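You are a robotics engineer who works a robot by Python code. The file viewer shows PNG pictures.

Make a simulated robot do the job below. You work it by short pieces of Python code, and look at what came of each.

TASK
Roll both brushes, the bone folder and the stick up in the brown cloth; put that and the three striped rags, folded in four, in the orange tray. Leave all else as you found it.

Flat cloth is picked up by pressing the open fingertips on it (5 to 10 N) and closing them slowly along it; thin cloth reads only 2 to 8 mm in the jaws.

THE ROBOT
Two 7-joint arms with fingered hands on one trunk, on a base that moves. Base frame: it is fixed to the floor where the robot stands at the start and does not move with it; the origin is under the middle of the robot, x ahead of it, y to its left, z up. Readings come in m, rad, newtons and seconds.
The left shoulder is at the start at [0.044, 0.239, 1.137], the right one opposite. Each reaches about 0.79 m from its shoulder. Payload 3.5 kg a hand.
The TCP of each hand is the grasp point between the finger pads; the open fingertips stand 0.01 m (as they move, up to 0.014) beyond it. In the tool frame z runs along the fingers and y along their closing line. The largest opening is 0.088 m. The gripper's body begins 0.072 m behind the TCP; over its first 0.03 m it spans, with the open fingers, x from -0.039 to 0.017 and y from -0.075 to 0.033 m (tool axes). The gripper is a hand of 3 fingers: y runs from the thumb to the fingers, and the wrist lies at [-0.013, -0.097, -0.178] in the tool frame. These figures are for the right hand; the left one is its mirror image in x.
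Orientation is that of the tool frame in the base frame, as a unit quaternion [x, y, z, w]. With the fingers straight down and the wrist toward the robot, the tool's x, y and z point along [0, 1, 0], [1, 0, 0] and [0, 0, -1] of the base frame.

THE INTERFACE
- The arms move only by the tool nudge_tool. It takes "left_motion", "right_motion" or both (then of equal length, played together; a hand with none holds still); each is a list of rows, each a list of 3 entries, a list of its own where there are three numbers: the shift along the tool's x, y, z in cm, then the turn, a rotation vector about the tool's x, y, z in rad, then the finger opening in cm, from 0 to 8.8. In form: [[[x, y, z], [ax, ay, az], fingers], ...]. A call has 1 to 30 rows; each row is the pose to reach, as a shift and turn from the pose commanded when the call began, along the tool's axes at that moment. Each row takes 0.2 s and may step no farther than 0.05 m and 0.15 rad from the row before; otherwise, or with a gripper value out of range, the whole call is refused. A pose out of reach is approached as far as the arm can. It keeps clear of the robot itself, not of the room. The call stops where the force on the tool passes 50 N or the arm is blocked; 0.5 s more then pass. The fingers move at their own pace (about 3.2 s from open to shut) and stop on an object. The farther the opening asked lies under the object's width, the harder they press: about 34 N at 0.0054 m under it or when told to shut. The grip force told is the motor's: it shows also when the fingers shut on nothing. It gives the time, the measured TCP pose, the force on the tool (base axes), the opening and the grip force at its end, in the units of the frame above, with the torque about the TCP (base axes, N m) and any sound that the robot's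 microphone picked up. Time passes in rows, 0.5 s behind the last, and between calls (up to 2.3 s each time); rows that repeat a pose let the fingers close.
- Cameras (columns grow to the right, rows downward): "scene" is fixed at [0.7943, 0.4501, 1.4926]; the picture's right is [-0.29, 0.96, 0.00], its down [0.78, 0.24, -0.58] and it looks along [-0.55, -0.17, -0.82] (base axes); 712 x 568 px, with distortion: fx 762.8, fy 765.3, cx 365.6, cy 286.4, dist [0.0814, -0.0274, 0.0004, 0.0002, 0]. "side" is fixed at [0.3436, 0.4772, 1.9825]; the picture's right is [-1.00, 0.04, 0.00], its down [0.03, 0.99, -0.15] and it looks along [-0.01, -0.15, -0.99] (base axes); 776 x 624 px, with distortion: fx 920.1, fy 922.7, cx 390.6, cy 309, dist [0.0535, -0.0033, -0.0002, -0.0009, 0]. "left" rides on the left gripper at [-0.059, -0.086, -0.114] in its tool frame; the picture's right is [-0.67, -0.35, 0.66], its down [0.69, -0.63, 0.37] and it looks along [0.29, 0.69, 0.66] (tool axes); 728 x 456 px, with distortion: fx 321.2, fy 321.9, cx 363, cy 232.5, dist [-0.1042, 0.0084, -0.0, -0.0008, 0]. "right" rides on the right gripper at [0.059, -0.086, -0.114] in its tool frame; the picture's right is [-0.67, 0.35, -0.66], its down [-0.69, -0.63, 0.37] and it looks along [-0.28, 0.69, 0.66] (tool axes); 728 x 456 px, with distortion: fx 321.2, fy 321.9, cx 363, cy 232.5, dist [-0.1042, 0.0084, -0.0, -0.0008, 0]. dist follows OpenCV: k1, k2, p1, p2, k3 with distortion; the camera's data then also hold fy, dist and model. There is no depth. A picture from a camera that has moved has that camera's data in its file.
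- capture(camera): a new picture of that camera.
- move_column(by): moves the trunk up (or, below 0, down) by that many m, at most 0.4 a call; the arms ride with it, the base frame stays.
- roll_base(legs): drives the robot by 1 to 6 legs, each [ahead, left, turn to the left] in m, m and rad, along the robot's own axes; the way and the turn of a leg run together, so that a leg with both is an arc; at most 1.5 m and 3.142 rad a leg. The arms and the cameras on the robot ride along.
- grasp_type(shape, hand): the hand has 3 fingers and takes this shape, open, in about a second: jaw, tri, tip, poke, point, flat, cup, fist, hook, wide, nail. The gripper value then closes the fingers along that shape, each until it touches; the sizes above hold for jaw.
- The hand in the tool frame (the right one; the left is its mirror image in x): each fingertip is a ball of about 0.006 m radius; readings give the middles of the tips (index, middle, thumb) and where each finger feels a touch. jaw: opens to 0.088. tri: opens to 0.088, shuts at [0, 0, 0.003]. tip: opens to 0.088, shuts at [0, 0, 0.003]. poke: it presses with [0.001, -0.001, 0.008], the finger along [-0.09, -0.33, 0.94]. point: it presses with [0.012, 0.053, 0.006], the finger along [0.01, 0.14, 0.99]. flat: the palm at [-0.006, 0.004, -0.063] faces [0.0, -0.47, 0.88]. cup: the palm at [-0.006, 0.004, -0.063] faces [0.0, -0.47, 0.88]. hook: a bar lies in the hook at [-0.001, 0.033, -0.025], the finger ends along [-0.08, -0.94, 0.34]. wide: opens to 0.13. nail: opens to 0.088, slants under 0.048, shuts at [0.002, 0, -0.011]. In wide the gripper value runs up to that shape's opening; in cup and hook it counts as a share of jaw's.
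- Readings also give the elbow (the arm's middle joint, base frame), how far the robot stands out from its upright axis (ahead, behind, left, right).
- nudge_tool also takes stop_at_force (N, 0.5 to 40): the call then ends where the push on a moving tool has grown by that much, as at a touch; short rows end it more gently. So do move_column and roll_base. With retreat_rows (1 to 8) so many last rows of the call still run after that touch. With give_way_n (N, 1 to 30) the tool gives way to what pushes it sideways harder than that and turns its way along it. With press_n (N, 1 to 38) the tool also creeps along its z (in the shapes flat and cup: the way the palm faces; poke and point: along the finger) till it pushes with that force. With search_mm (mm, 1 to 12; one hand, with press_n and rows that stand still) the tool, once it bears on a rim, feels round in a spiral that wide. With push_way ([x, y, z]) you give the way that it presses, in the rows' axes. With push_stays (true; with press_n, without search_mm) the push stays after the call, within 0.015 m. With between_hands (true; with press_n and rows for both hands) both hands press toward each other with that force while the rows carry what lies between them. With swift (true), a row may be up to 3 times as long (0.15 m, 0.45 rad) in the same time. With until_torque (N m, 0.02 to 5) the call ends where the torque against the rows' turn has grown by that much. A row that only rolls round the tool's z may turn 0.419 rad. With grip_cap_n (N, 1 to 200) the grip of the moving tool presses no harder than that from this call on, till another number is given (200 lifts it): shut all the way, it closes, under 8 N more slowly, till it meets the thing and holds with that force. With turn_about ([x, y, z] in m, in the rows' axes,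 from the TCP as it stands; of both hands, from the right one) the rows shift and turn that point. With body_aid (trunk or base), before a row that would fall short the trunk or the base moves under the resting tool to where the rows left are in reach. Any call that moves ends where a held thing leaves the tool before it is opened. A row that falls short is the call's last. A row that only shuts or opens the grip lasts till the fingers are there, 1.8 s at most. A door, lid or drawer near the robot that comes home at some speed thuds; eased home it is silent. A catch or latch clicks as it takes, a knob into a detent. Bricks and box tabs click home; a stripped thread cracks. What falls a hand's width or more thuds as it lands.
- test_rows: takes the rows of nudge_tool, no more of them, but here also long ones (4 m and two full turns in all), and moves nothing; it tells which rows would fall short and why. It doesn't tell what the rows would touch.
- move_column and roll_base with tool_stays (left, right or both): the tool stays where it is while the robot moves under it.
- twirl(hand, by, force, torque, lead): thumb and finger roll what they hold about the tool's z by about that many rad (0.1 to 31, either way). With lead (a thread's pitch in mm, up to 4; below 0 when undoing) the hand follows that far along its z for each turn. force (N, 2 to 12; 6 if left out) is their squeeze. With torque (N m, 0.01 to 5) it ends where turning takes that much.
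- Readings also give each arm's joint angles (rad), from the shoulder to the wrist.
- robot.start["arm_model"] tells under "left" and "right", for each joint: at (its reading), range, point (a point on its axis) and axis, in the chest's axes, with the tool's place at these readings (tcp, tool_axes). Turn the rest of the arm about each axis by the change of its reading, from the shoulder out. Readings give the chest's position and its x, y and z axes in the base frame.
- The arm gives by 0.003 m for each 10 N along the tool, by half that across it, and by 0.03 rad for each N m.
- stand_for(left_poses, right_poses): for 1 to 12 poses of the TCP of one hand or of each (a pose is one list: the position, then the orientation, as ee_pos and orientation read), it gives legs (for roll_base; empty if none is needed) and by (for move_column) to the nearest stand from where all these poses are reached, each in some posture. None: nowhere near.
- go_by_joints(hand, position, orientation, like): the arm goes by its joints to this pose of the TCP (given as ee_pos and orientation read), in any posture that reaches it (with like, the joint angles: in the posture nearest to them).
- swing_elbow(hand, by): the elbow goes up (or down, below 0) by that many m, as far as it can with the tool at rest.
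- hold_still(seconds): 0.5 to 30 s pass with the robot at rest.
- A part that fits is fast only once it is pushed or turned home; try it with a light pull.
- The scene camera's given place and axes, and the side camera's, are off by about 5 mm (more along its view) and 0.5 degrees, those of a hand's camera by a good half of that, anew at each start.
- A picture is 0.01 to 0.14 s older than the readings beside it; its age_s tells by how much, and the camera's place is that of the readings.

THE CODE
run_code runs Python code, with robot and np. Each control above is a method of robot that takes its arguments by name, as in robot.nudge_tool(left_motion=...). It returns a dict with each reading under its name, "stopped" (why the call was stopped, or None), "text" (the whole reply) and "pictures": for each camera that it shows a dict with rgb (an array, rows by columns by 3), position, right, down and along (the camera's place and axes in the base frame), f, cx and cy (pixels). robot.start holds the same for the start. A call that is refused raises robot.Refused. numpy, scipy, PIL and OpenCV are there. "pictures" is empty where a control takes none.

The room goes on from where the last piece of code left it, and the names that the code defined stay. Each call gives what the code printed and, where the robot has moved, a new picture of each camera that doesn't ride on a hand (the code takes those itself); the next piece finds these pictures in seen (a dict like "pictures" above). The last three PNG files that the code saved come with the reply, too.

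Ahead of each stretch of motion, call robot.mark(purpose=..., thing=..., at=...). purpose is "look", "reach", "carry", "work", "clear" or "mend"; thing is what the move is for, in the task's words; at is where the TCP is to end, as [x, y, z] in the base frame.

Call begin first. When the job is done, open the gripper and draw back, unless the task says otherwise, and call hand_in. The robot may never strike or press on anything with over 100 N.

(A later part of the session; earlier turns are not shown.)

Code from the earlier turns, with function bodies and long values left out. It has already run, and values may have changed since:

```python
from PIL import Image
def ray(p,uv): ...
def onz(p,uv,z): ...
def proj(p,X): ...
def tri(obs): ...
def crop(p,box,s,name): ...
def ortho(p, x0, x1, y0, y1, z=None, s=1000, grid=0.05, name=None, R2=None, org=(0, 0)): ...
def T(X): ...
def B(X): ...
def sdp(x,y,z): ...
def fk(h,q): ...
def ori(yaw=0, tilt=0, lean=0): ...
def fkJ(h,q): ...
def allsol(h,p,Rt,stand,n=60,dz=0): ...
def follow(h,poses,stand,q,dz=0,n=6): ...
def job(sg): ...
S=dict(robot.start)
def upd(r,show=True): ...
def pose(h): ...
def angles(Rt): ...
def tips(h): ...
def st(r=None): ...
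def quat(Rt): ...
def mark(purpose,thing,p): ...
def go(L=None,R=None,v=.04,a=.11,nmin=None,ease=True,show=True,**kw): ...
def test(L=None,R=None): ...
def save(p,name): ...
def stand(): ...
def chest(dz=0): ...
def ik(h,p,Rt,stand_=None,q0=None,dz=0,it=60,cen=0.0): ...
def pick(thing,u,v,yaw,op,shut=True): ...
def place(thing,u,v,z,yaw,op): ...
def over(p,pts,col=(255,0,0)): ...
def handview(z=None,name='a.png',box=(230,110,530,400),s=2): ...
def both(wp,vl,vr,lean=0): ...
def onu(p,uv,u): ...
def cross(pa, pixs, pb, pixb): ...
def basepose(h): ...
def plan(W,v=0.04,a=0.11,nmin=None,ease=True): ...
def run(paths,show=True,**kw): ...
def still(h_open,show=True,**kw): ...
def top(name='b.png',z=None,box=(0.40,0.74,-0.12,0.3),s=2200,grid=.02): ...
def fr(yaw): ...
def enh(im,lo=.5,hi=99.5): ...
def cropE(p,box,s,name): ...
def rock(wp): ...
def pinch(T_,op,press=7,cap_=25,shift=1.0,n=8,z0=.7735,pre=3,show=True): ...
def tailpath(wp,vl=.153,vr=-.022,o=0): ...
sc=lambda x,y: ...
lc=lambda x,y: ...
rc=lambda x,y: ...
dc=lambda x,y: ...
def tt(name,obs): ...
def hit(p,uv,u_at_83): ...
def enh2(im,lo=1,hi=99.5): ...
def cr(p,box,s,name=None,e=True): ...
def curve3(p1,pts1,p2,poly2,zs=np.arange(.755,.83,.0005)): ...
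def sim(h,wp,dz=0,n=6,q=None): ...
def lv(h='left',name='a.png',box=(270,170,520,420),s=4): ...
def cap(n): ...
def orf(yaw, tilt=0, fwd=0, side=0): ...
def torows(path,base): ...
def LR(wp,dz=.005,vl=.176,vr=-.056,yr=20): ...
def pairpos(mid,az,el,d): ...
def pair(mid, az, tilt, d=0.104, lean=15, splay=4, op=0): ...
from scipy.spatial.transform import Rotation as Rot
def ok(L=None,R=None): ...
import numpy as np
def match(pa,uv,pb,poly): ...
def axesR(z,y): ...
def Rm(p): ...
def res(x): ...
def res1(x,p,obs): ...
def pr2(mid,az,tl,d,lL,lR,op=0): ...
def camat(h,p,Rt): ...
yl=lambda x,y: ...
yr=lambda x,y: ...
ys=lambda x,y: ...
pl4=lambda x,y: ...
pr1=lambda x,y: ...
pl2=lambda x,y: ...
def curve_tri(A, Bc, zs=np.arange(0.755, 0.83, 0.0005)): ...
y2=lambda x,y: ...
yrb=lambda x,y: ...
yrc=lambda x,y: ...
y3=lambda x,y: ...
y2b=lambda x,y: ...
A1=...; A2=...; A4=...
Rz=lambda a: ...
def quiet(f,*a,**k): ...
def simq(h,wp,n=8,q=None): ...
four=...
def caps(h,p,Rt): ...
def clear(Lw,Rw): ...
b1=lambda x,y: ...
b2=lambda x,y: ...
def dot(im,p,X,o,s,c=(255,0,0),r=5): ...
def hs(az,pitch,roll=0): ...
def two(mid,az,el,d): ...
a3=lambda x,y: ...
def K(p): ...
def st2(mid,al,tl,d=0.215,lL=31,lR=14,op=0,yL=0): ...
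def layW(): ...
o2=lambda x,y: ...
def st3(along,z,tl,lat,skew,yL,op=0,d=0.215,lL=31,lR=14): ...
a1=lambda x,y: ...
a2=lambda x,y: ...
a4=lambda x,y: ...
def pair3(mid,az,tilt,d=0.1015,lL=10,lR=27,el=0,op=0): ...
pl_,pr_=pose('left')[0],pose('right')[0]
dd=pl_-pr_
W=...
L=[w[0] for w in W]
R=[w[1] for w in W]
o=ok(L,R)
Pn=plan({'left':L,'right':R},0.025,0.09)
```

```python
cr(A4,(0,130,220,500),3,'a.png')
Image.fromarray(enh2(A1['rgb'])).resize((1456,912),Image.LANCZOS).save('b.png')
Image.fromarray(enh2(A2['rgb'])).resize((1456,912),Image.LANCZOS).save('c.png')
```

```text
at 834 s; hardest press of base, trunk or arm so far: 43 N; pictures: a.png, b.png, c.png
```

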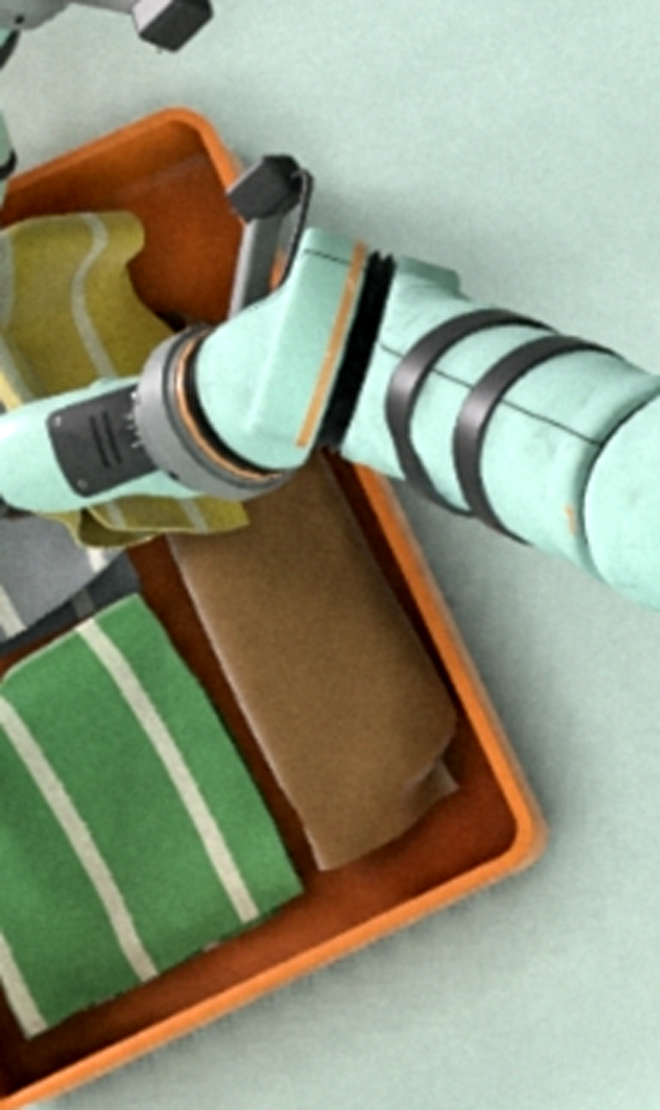

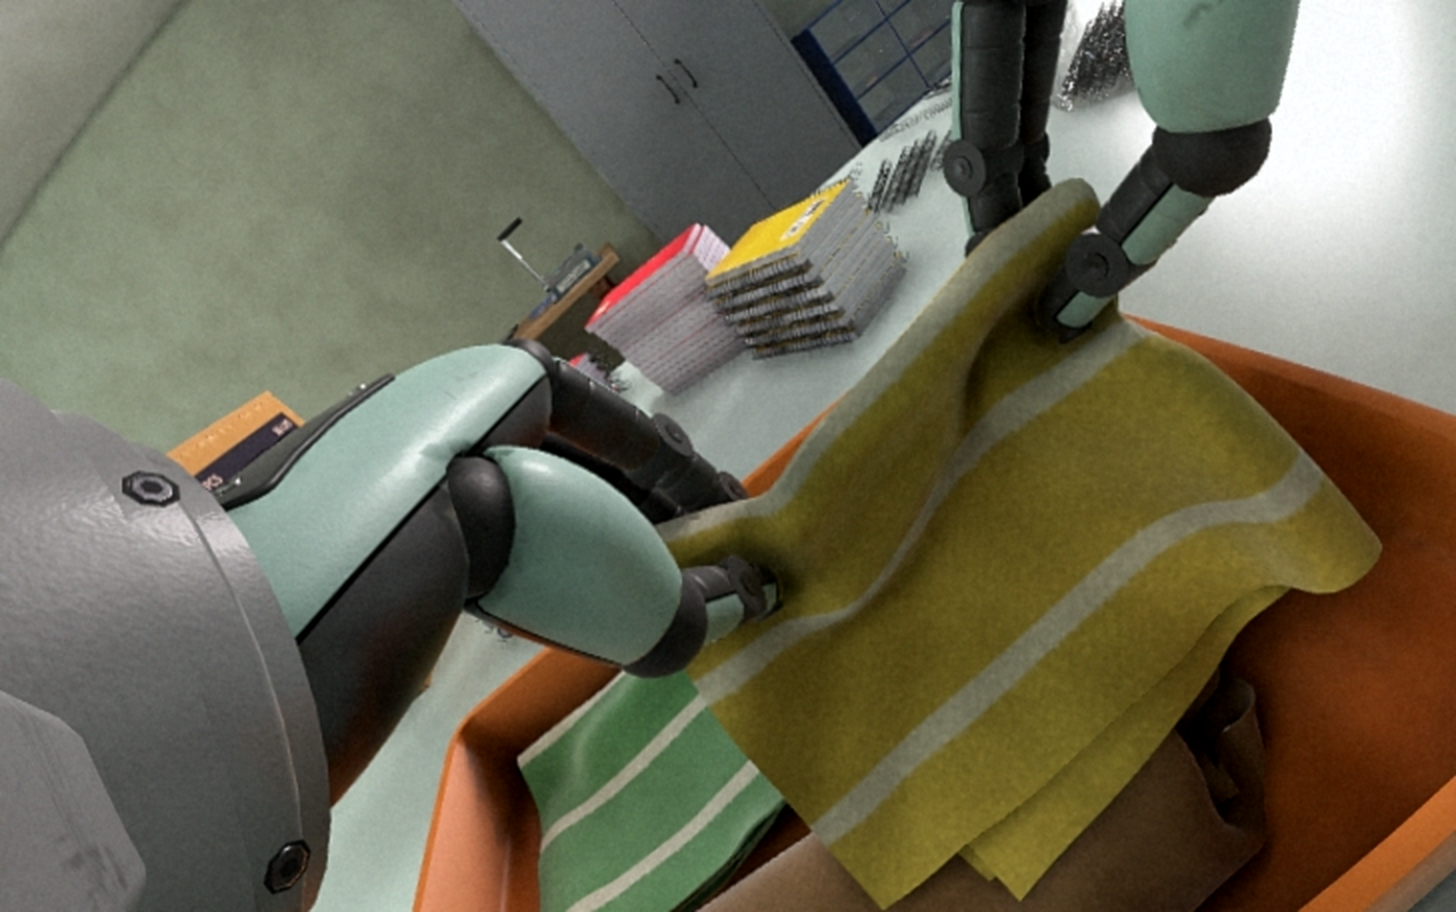

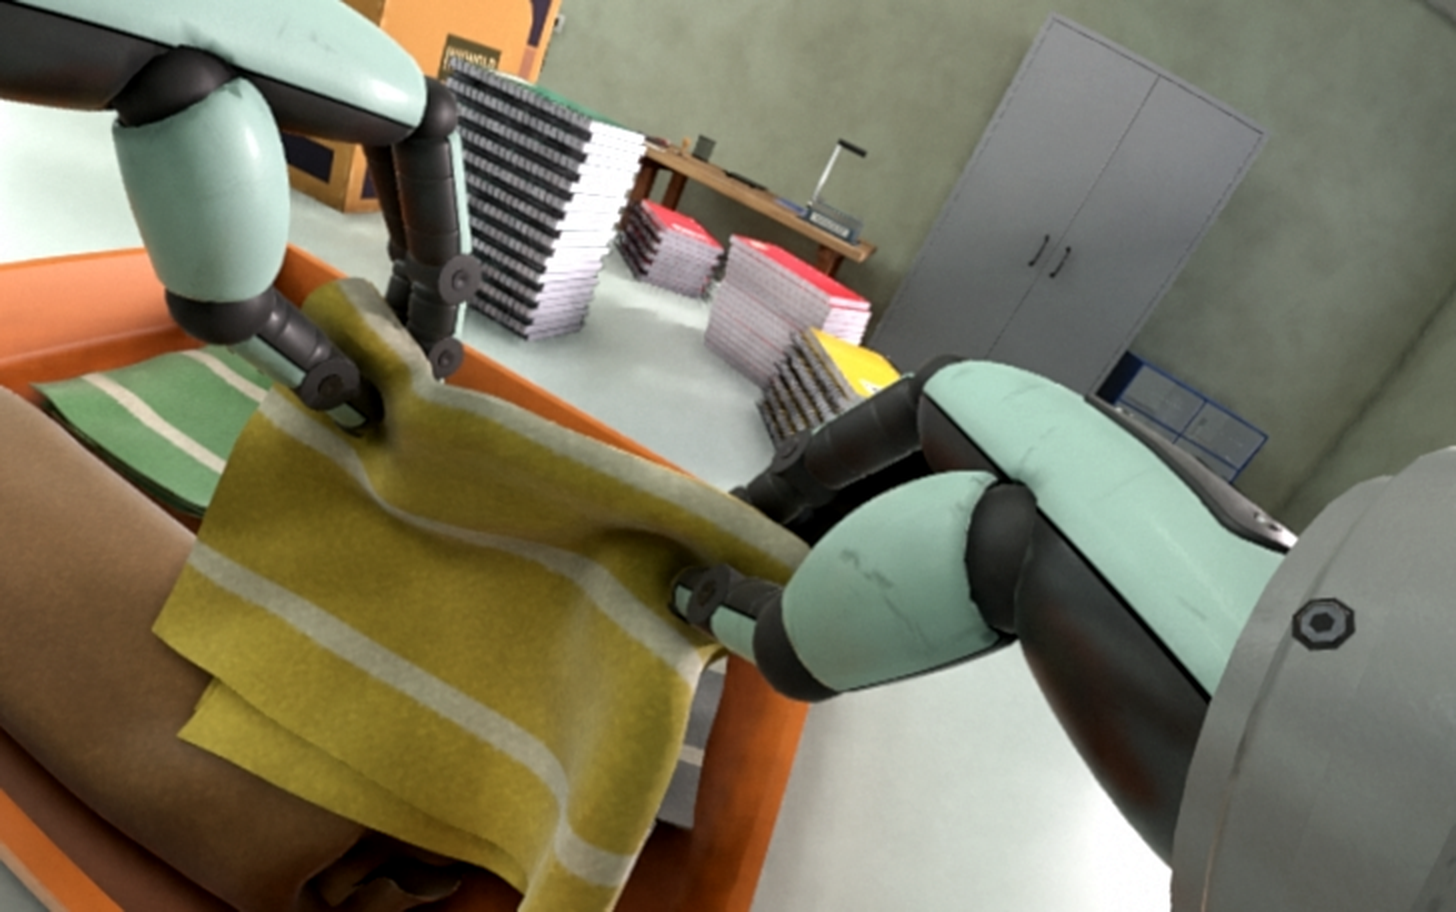

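```python
r=robot.move_column(by=-0.093,tool_stays='both');upd(r)
print(chest()[0], T(S['right_elbow']), T(S['left_elbow']))
W=[pair3((u_,-0.142,z_),0,t_) for u_,z_,t_ in ((0.86,0.852,17),(0.888,0.828,14),(0.903,0.808,12),(0.909,0.798,10))]
L=[w[0] for w in W];R=[w[1] for w in W]
print(ok(L,R))
try: print(clear(L[-1],R[-1]))
except Exception as e: print(e)
```

```text
t 836.6 stopped: None []
  l [ 0.8195 -0.0914  0.8694] [-4.3 20.2  9. ] w 0.0042 g 27.9 F [ 0.4 -2.8  1.9] q [ 1.82  0.71 -1.88  1.56  0.68 -0.9   2.24]
  r [ 0.8203 -0.1921  0.8684] [  4.2  20.1 -25.3] w 0.0042 g 27.9 F [-1.2  2.  -0.7] q [ 1.03  0.66 -0.78  1.55  0.72 -0.87  1.32]
[ 0.1896 -0.1333  1.1044] [ 0.4775 -0.4925  0.958 ] [0.5405 0.1712 1.149 ]
(True, 'every row is in reach\nleft fingertips at the last pose, as now bent (base frame): [[0.874, 0.296, 0.795], [0.868, 0.307, 0.794], [0.861, 0.297, 0.796]]\nright fingertips at the last pose, as now bent (base frame): [[0.912, 0.215, 0.797], [0.916, 0.203, 0.791], [0.903, 0.207, 0.798]]')
(np.float64(0.029), np.int64(4), np.int64(4))
at 837 s; hardest press of base, trunk or arm so far: 43 N; pictures: scene, side
```

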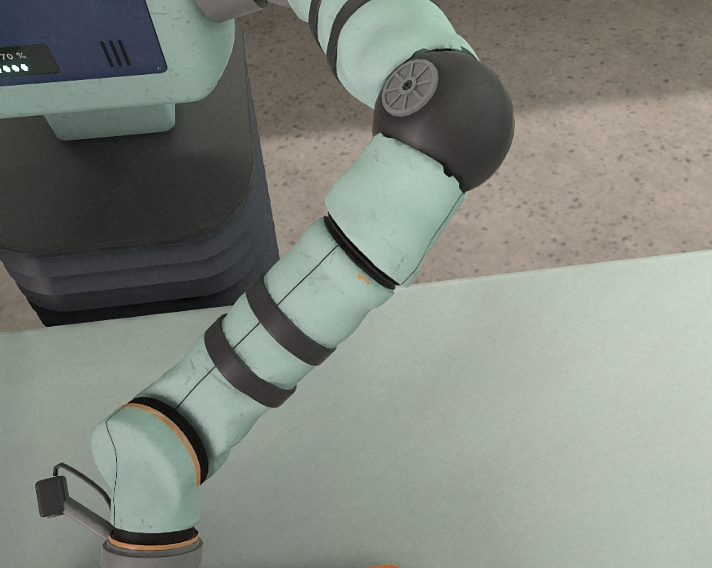

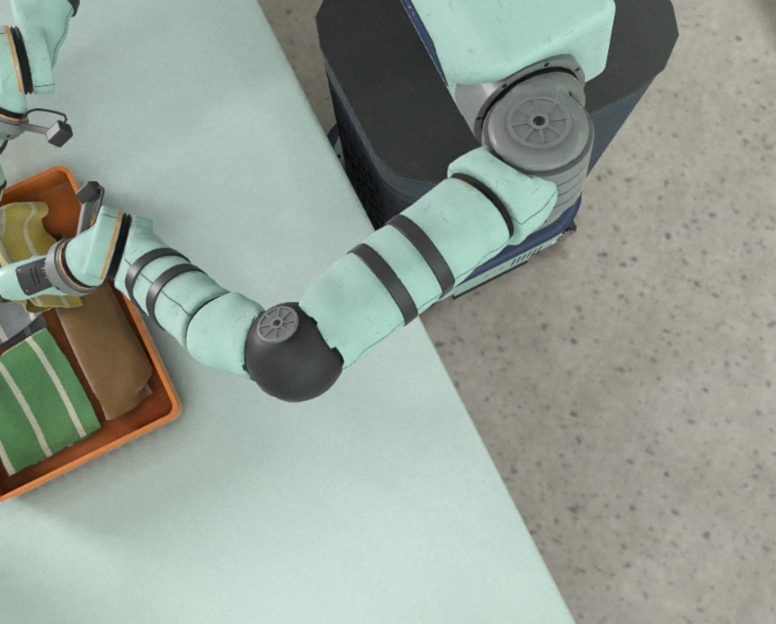

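```python
r=go(L=L,R=R,v=0.016,a=0.07)
four()
print(chest()[0], T(S['right_elbow']), T(S['left_elbow']))
cr(A4,(0,130,220,500),3,'a.png')
```

```text
t 839.5 stopped: None []
  l [ 0.912  -0.0919  0.7958] [-4.3 10.   9.2] w 0.0042 g 28.4 F [-0.6 -2.8  3.1] q [ 1.67  0.3  -1.98  0.59  1.62 -0.42  1.1 ]
  r [ 0.9112 -0.1925  0.7956] [  4.    9.7 -26.5] w 0.0042 g 28.1 F [0.  1.2 1.3] q [ 1.32  0.36 -0.88  0.59  1.4  -0.56  0.48]
[ 0.1904 -0.1334  1.1045] [ 0.5264 -0.3818  0.9961] [0.5455 0.0698 1.066 ]
at 840 s; hardest press of base, trunk or arm so far: 43 N; pictures: scene, side, c.png, a.png
```

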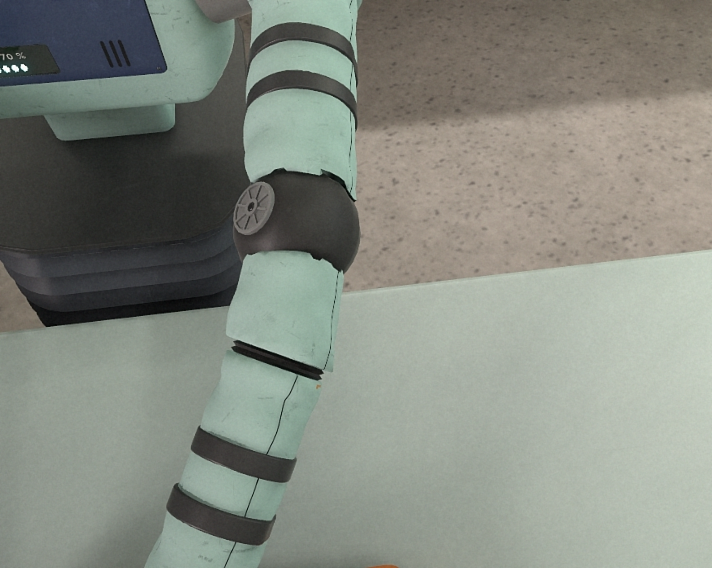

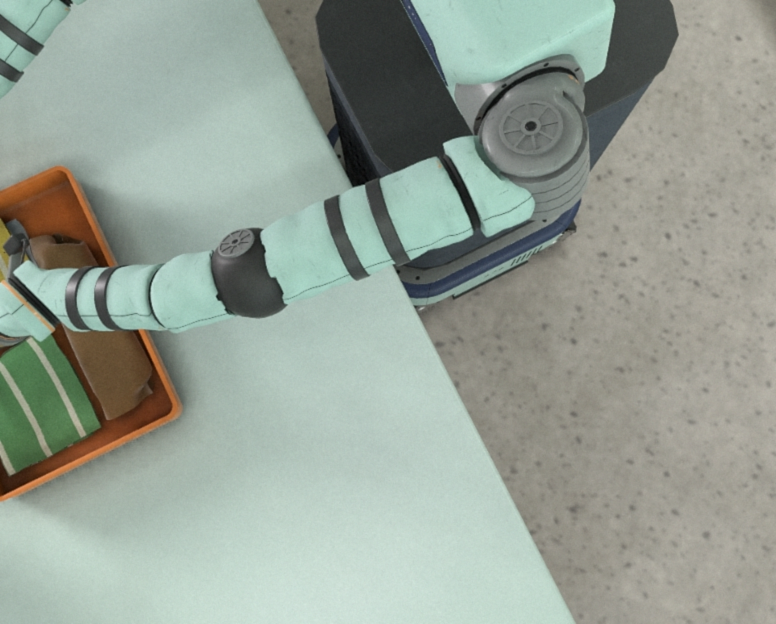

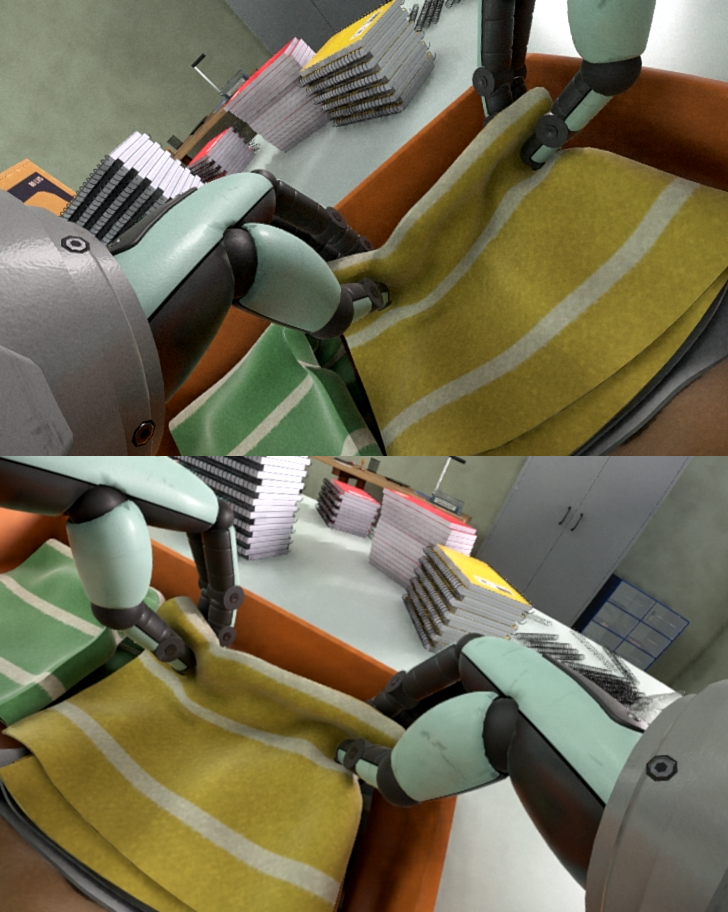

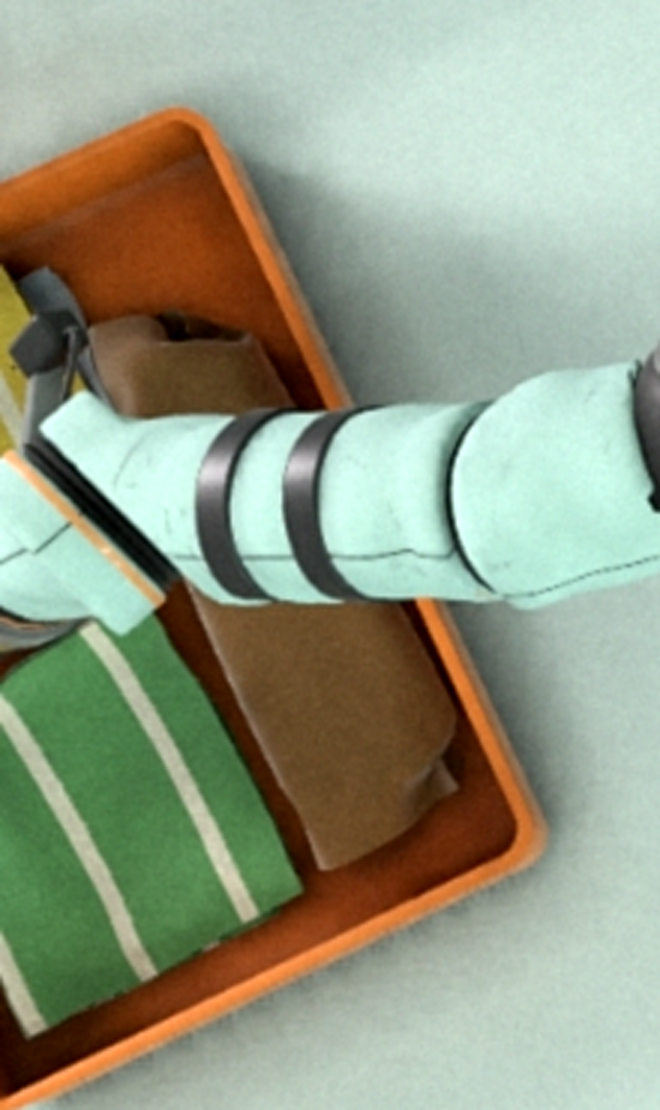

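```python
mark('clear','yellow striped rag',(0.90,-0.142,0.90))
r=still({'left':[0.012,0.018,0.024],'right':[0.012,0.018,0.024]})
four()
print(r['text'])
print(tips('left'),tips('right'))
```

```text
t 841.4 stopped: None []
  l [ 0.9123 -0.0915  0.7955] [-4.2 10.   9.2] w 0.0231 g 0.1 F [-0.6 -1.1  2.3] q [ 1.67  0.3  -1.98  0.59  1.61 -0.41  1.1 ]
  r [ 0.9114 -0.193   0.7956] [  4.    9.8 -26.6] w 0.0227 g 0.0 F [-0.6 -0.9  1.1] q [ 1.32  0.36 -0.88  0.59  1.4  -0.56  0.49]
t: 841.4
left_ee_pos: [0.8666, 0.2993, 0.7955]
left_orientation: [0.571, 0.812, 0.026, 0.115]
left_contact_force: [-0.1, -1.3, 2.3]
left_mean force: [0.08, -1.8, 2.42]
left_ft_torque: [0.13, 0.1, 0.17]
left_gripper_width: 0.0231
left_finger_force: 0.1
left_shape: jaw
left_fingertips: [[-0.0051, 0.0177, 0.0027], [0.0107, 0.0184, 0.003], [-0.0004, -0.0172, 0.0027]]
left_joint angles: [1.669, 0.298, -1.977, 0.59, 1.613, -0.414, 1.101]
left_elbow: [0.466, 0.291, 1.066]
right_ee_pos: [0.9084, 0.2068, 0.7956]
right_orientation: [0.477, 0.844, 0.188, -0.155]
right_contact_force: [-0.2, -1.1, 1.1]
right_mean force: [-0.34, -0.47, 1.13]
right_ft_torque: [0.12, 0.03, 0.29]
right_gripper_width: 0.0227
right_finger_force: 0.0
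right_shape: jaw
right_fingertips: [[0.0046, 0.0181, 0.0026], [-0.0103, 0.0179, 0.0027], [0.0005, -0.018, 0.0028]]
right_joint angles: [1.318, 0.36, -0.88, 0.593, 1.401, -0.564, 0.489]
right_elbow: [0.638, -0.127, 0.996]
left joints allow a turn about the tool's z of: [0.0, -0.349]
right joints allow a turn about the tool's z of: [0.0, 0.0]
trunk travel left (down, up): [-0.183, 0.271]
robot x, y, heading: [0.1961, -0.0532, 0.429]
stands out: [0.8, 0.24, 0.3, 0.32]
chest position: [0.2289, -0.0413, 1.1045]
chest axes: [[0.8906, 0.4097, -0.1972], [-0.4179, 0.9085, 0.0002], [0.1793, 0.0822, 0.9804]]
hardest press of base, trunk or arm so far: 43 N
stops so far: 1
[[ 0.9296 -0.0982  0.7968]
 [ 0.9319 -0.0828  0.7941]
 [ 0.8958 -0.0911  0.79  ]] [[ 0.9289 -0.1865  0.7984]
 [ 0.9308 -0.1997  0.7917]
 [ 0.894  -0.1925  0.7903]]
at 841 s; hardest press of base, trunk or arm so far: 43 N; pictures: scene, side, c.png
```

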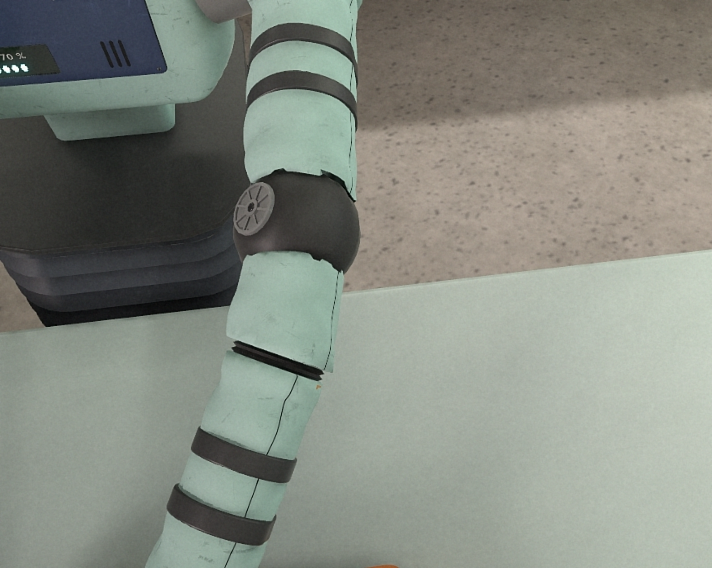

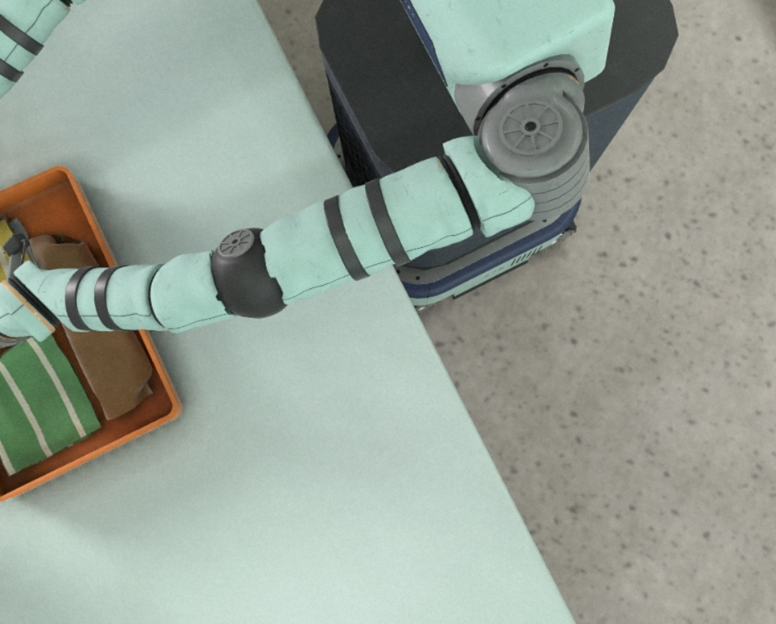

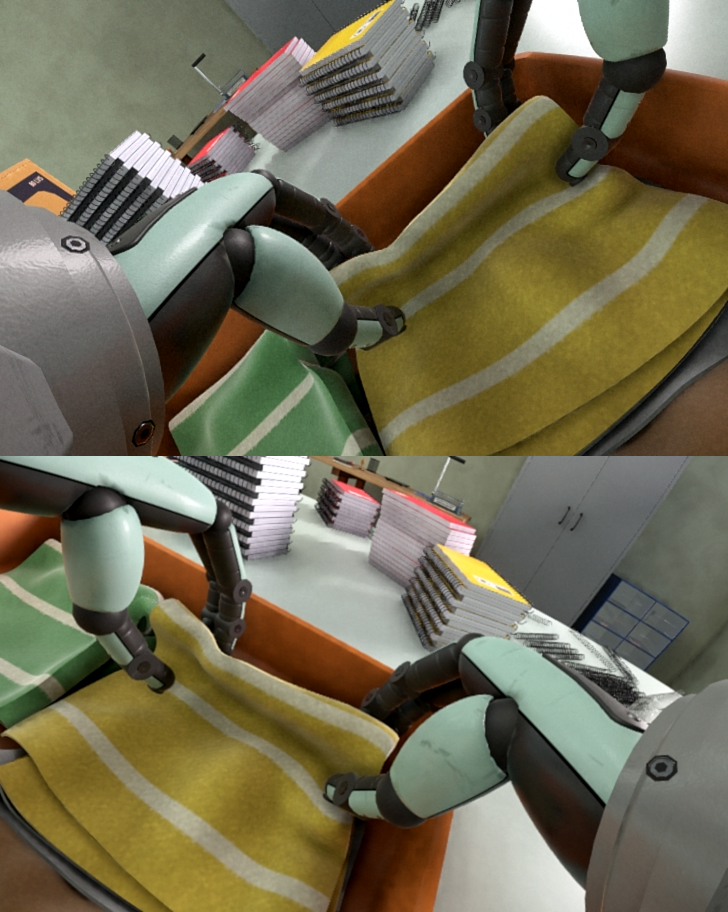

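```python
W=[pair3((0.921,-0.142,0.806),0,26,op=0.026),pair3((0.93,-0.142,0.838),0,28,op=0.026)]
L=[w[0] for w in W];R=[w[1] for w in W]
o=ok(L,R);print(o)
print(clear(L[-1],R[-1]))
for h,w in(('left',L),('right',R)):
    for p,Rr,op in w:
        # fingertip estimates
        print(h,np.round(p+Rr@np.array([0,0.019,0.003]),3),np.round(p+Rr@np.array([0,-0.019,0.003]),3))
```

```text
(True, 'every row is in reach\nleft fingertips at the last pose, as now bent (base frame): [[0.898, 0.307, 0.845], [0.894, 0.321, 0.843], [0.867, 0.3, 0.829]]\nright fingertips at the last pose, as now bent (base frame): [[0.935, 0.226, 0.847], [0.944, 0.216, 0.842], [0.91, 0.207, 0.828]]')
(np.float64(0.029), np.int64(4), np.int64(4))
left [ 0.939 -0.093  0.812] [ 0.905 -0.09   0.795]
left [ 0.948 -0.093  0.844] [ 0.915 -0.09   0.826]
right [ 0.939 -0.19   0.812] [ 0.905 -0.193  0.795]
right [ 0.948 -0.19   0.844] [ 0.914 -0.193  0.827]
at 841 s; hardest press of base, trunk or arm so far: 43 N; pictures: scene, side
```

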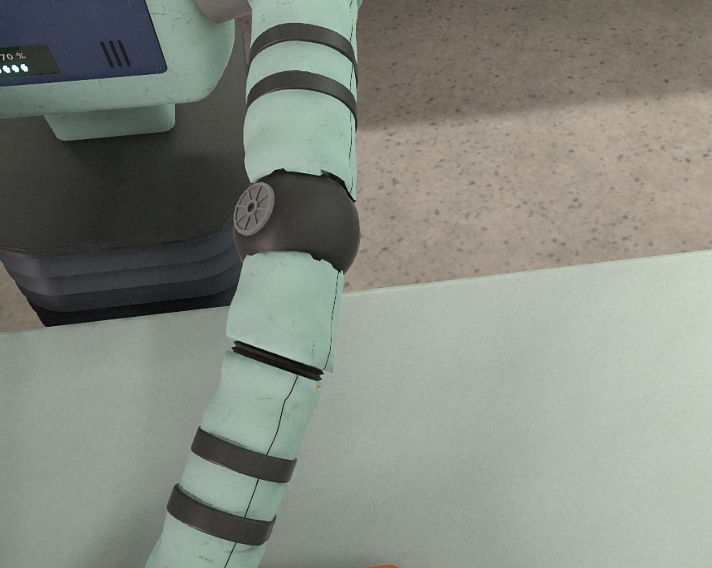

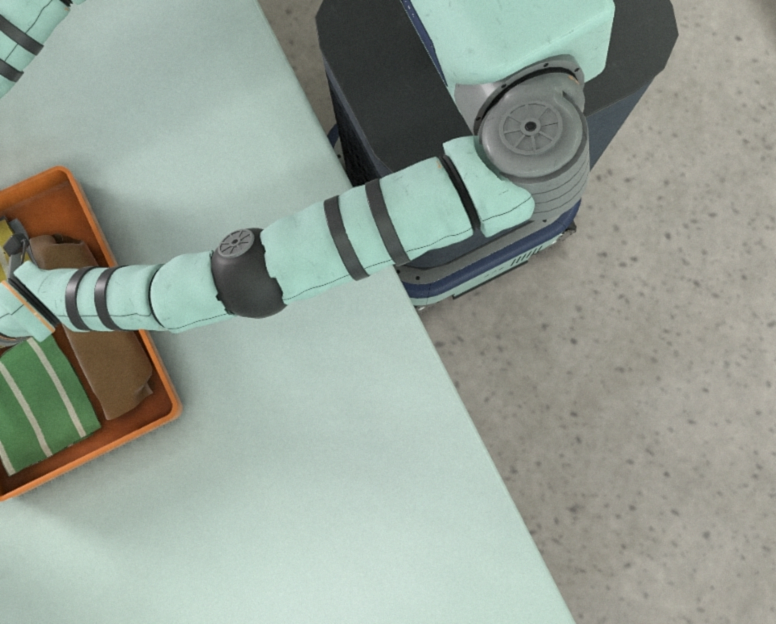

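```python
r=go(L=L,R=R,v=0.012,a=0.08)
four()
print(T(S['right_elbow']), T(S['left_elbow']))
```

```text
t 844.2 stopped: None []
  l [ 0.9278 -0.0922  0.8386] [-4.4 27.7  8.1] w 0.0262 g 0.1 F [-0.5 -0.3  0.4] q [ 1.65  0.44 -1.83  0.89  0.47 -0.55  2.07]
  r [ 0.9272 -0.1933  0.8386] [  4.6  27.6 -24.6] w 0.0255 g 0.0 F [0.2 2.1 0.2] q [ 1.21  0.43 -0.8   0.85  0.81 -0.35  0.76]
[ 0.5135 -0.4122  0.974 ] [0.5479 0.1083 1.076 ]
at 844 s; hardest press of base, trunk or arm so far: 43 N; pictures: scene, side, c.png
```

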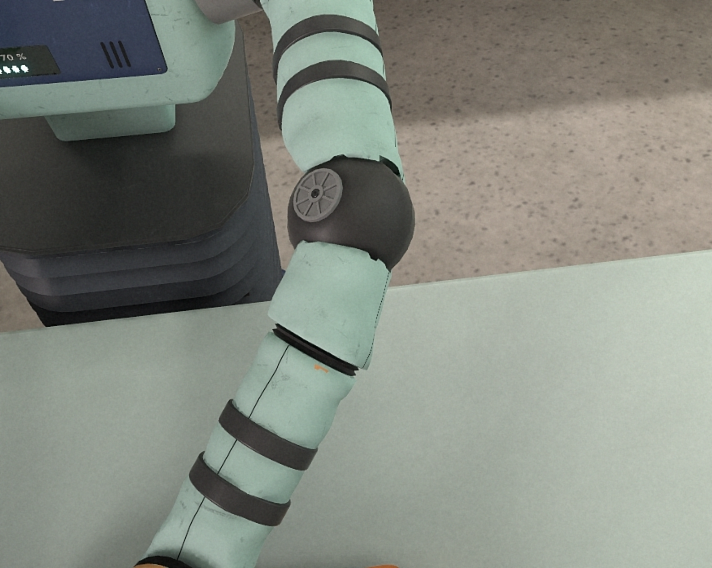

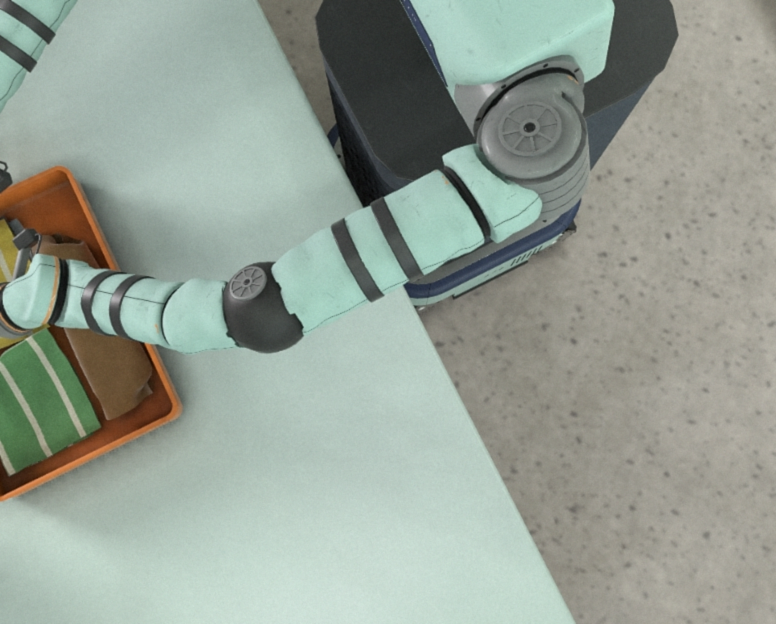

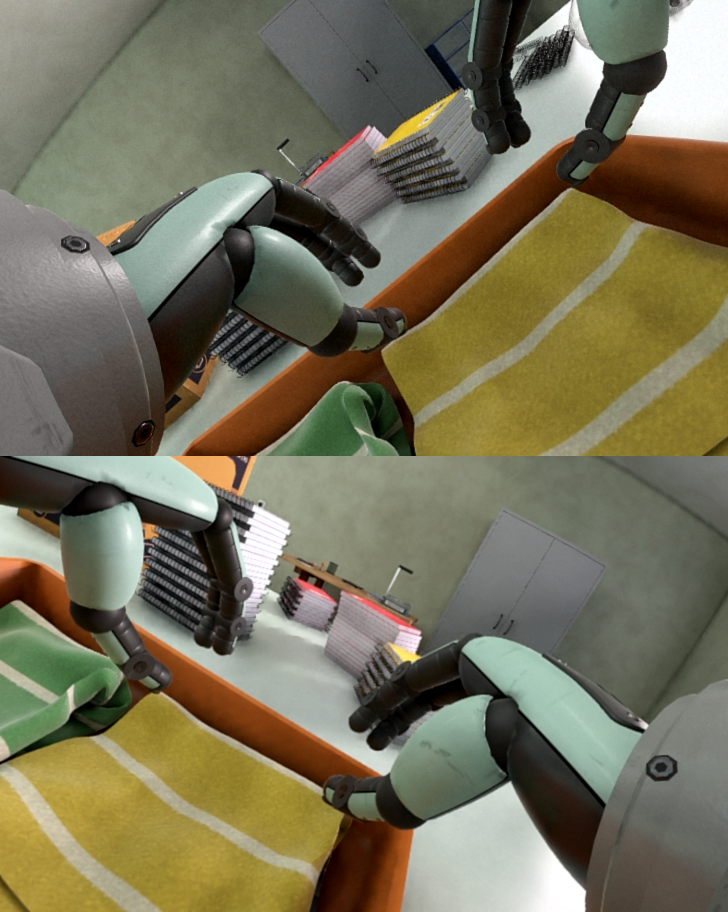

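```python
Image.fromarray(enh2(A1['rgb'])[300:456,200:500]).resize((1200,624),Image.LANCZOS).save('a.png')
Image.fromarray(enh2(A2['rgb'])[90:360,0:260]).resize((1040,1080),Image.LANCZOS).save('b.png')
W=[pair3((0.905,-0.142,0.875),0,26,d=0.115,op=0.035),pair3((0.85,-0.135,0.905),0,20,d=0.15,op=0.05)]
L=[w[0] for w in W];R=[w[1] for w in W]
o=ok(L,R);print(o)
print(clear(L[0],R[0]),clear(L[-1],R[-1]))
try:
    print(sim('right',R)); print(sim('left',L))
except Exception as e: print(e)
```

```text
(True, 'every row is in reach\nleft fingertips at the last pose, as now bent (base frame): [[0.816, 0.303, 0.909], [0.811, 0.318, 0.907], [0.78, 0.295, 0.896]]\nright fingertips at the last pose, as now bent (base frame): [[0.873, 0.18, 0.911], [0.881, 0.169, 0.905], [0.844, 0.158, 0.897]]')
(np.float64(0.042), np.int64(4), np.int64(4)) (np.float64(0.077), np.int64(4), np.int64(4))
r [ 0.905 -0.199  0.875] [  4.  26. -25.] [ 1.16  0.51 -0.72  1.09  0.79 -0.57  0.91] 0.0 [ 0.51 -0.44  0.97]
r [ 0.85  -0.21   0.905] [  4.  20. -26.] [ 1.09  0.63 -0.66  1.44  0.89 -0.9   1.12] 0.0 [ 0.49 -0.48  0.97]
(array([ 0.85 , -0.21 ,  0.905]), array([[-0.2137,  0.9374,  0.275 ],
       [ 0.8888,  0.0698,  0.4529],
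       [ 0.4054,  0.3412, -0.8481]]), array([ 1.0865,  0.6332, -0.6614,  1.4443,  0.8895, -0.902 ,  1.1161]))
l [ 0.905 -0.084  0.875] [-4. 26.  8.] [ 1.64  0.59 -1.64  1.13  0.6  -0.7   1.89] 0.0 [0.55 0.15 1.09]
l [ 0.85  -0.06   0.905] [-4. 20.  9.] [ 1.64  0.81 -1.53  1.49  0.82 -0.9   1.8 ] 0.0 [0.53 0.21 1.11]
(array([ 0.85 , -0.06 ,  0.905]), array([[ 0.1239,  0.9374,  0.3254],
       [ 0.9824, -0.0698, -0.1732],
       [-0.1397,  0.3412, -0.9296]]), array([ 1.6379,  0.8088, -1.5307,  1.4893,  0.8166, -0.9035,  1.7959]))
at 844 s; hardest press of base, trunk or arm so far: 43 N; pictures: scene, side, a.png, b.png
```

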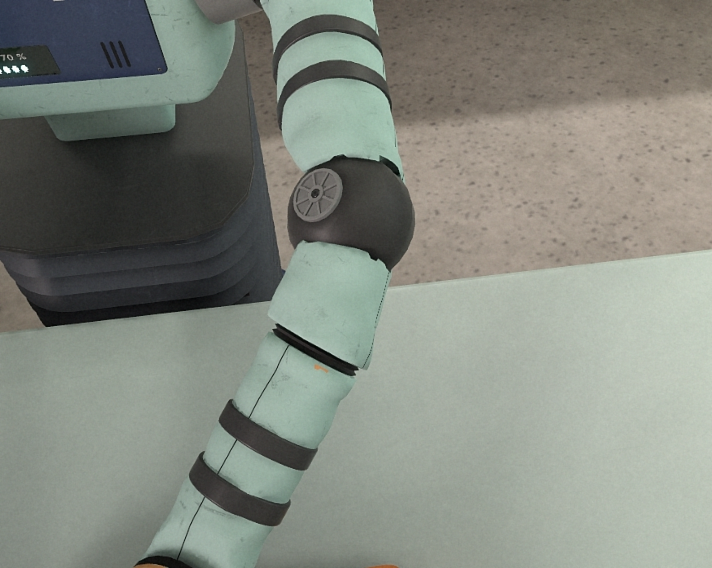

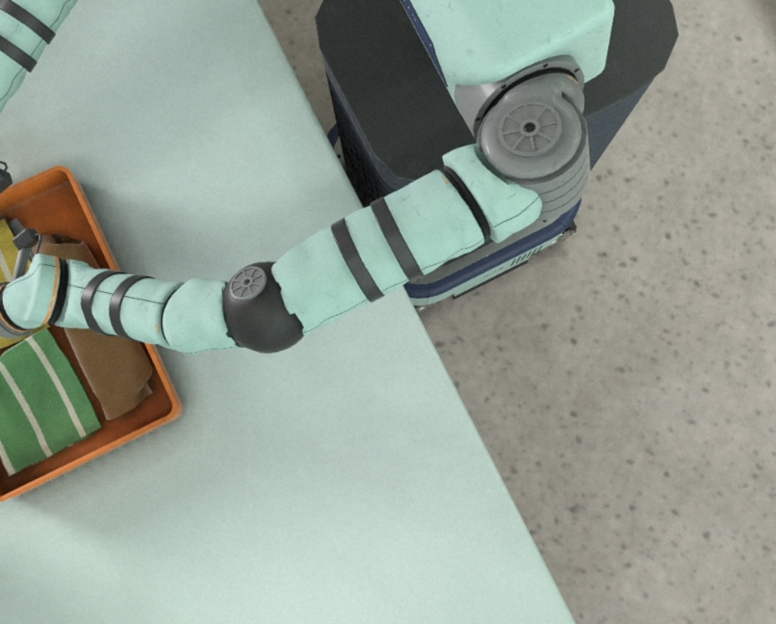

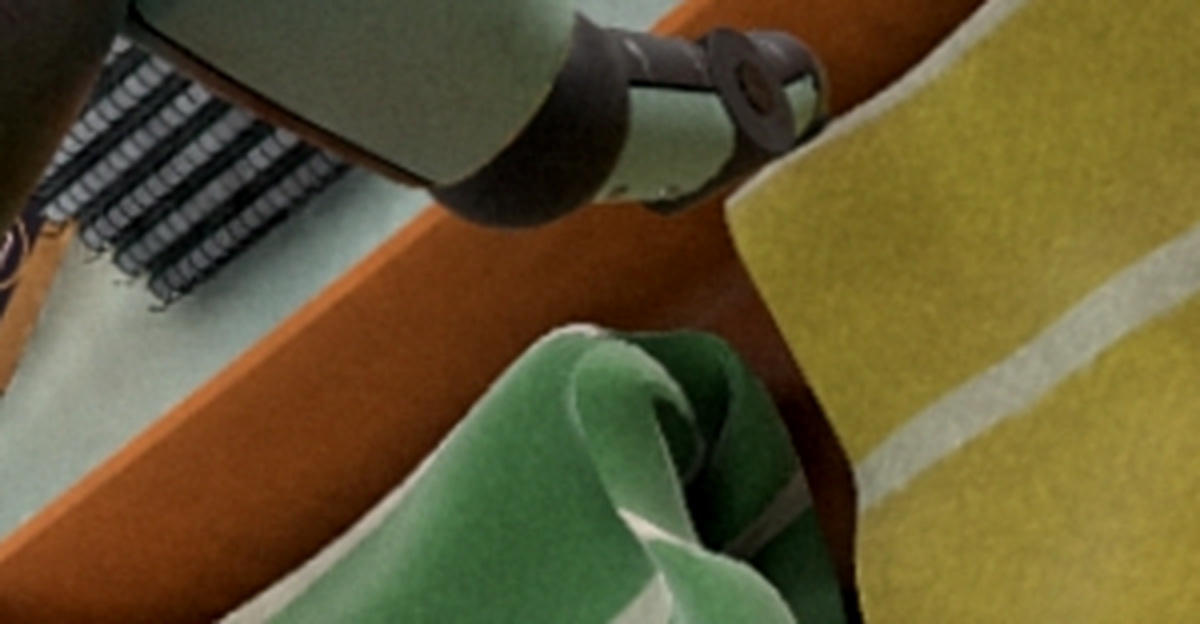

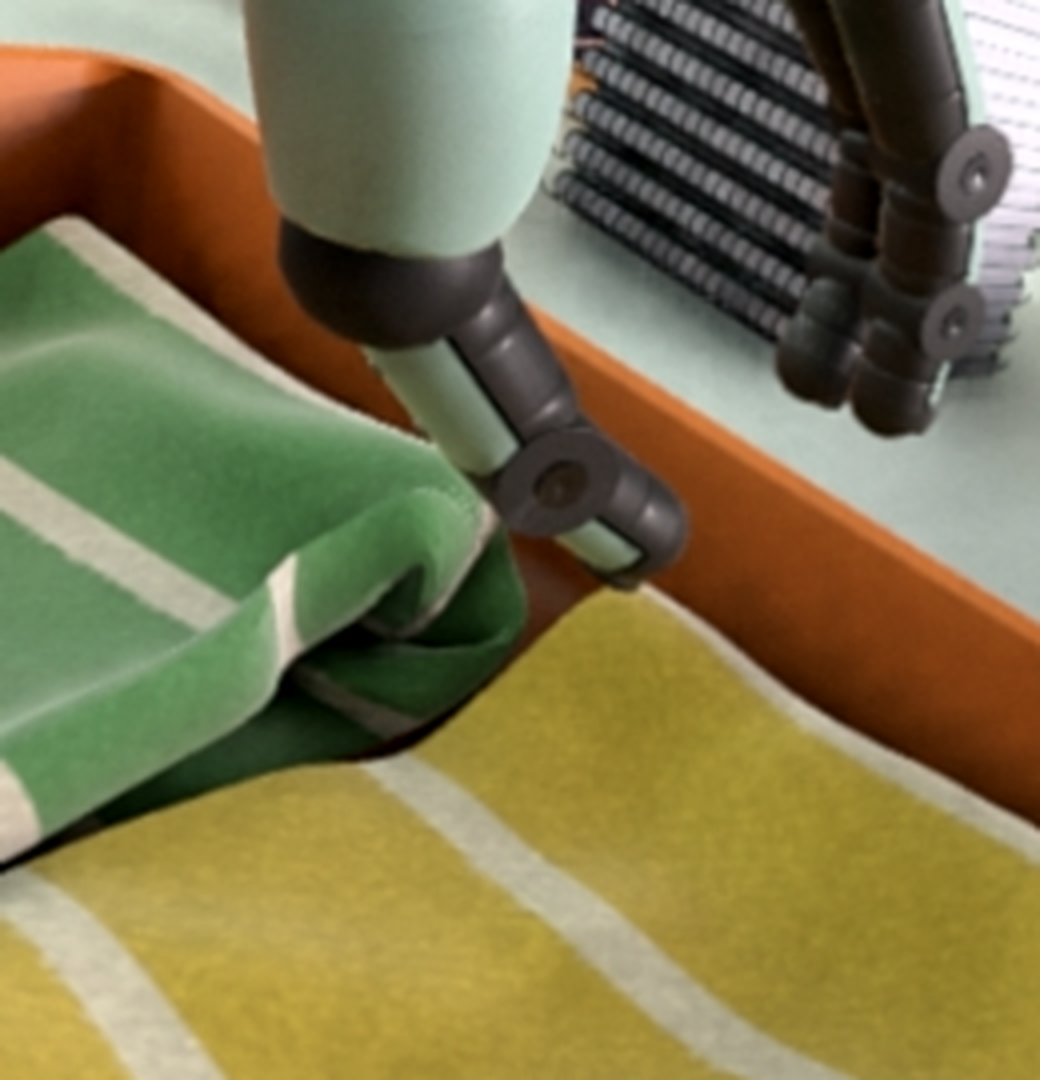

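```python
mark('clear','yellow striped rag',(0.85,-0.135,0.905))
r=go(L=L,R=R,v=0.025,a=0.1)
four()
print(T(S['right_elbow']), T(S['left_elbow']))
Image.fromarray(enh2(A1['rgb'])).resize((1456,912),Image.LANCZOS).save('b.png')
Image.fromarray(enh2(A2['rgb'])).resize((1456,912),Image.LANCZOS).save('c.png')
```

```text
t 846.7 stopped: None []
  l [ 0.8504 -0.0597  0.9044] [-4.1 19.9  8.2] w 0.0476 g 0.0 F [ 0.  -0.1  2.2] q [ 1.89  0.77 -1.91  1.49  0.78 -0.76  2.07]
  r [ 0.8508 -0.2097  0.9052] [  4.2  20.2 -25.6] w 0.0479 g 0.2 F [-0.9 -0.3 -0.2] q [ 1.09  0.65 -0.68  1.45  0.89 -0.88  1.14]
[ 0.4886 -0.4877  0.973 ] [0.5335 0.1822 1.173 ]
at 847 s; hardest press of base, trunk or arm so far: 43 N; pictures: scene, side, b.png, c.png
```

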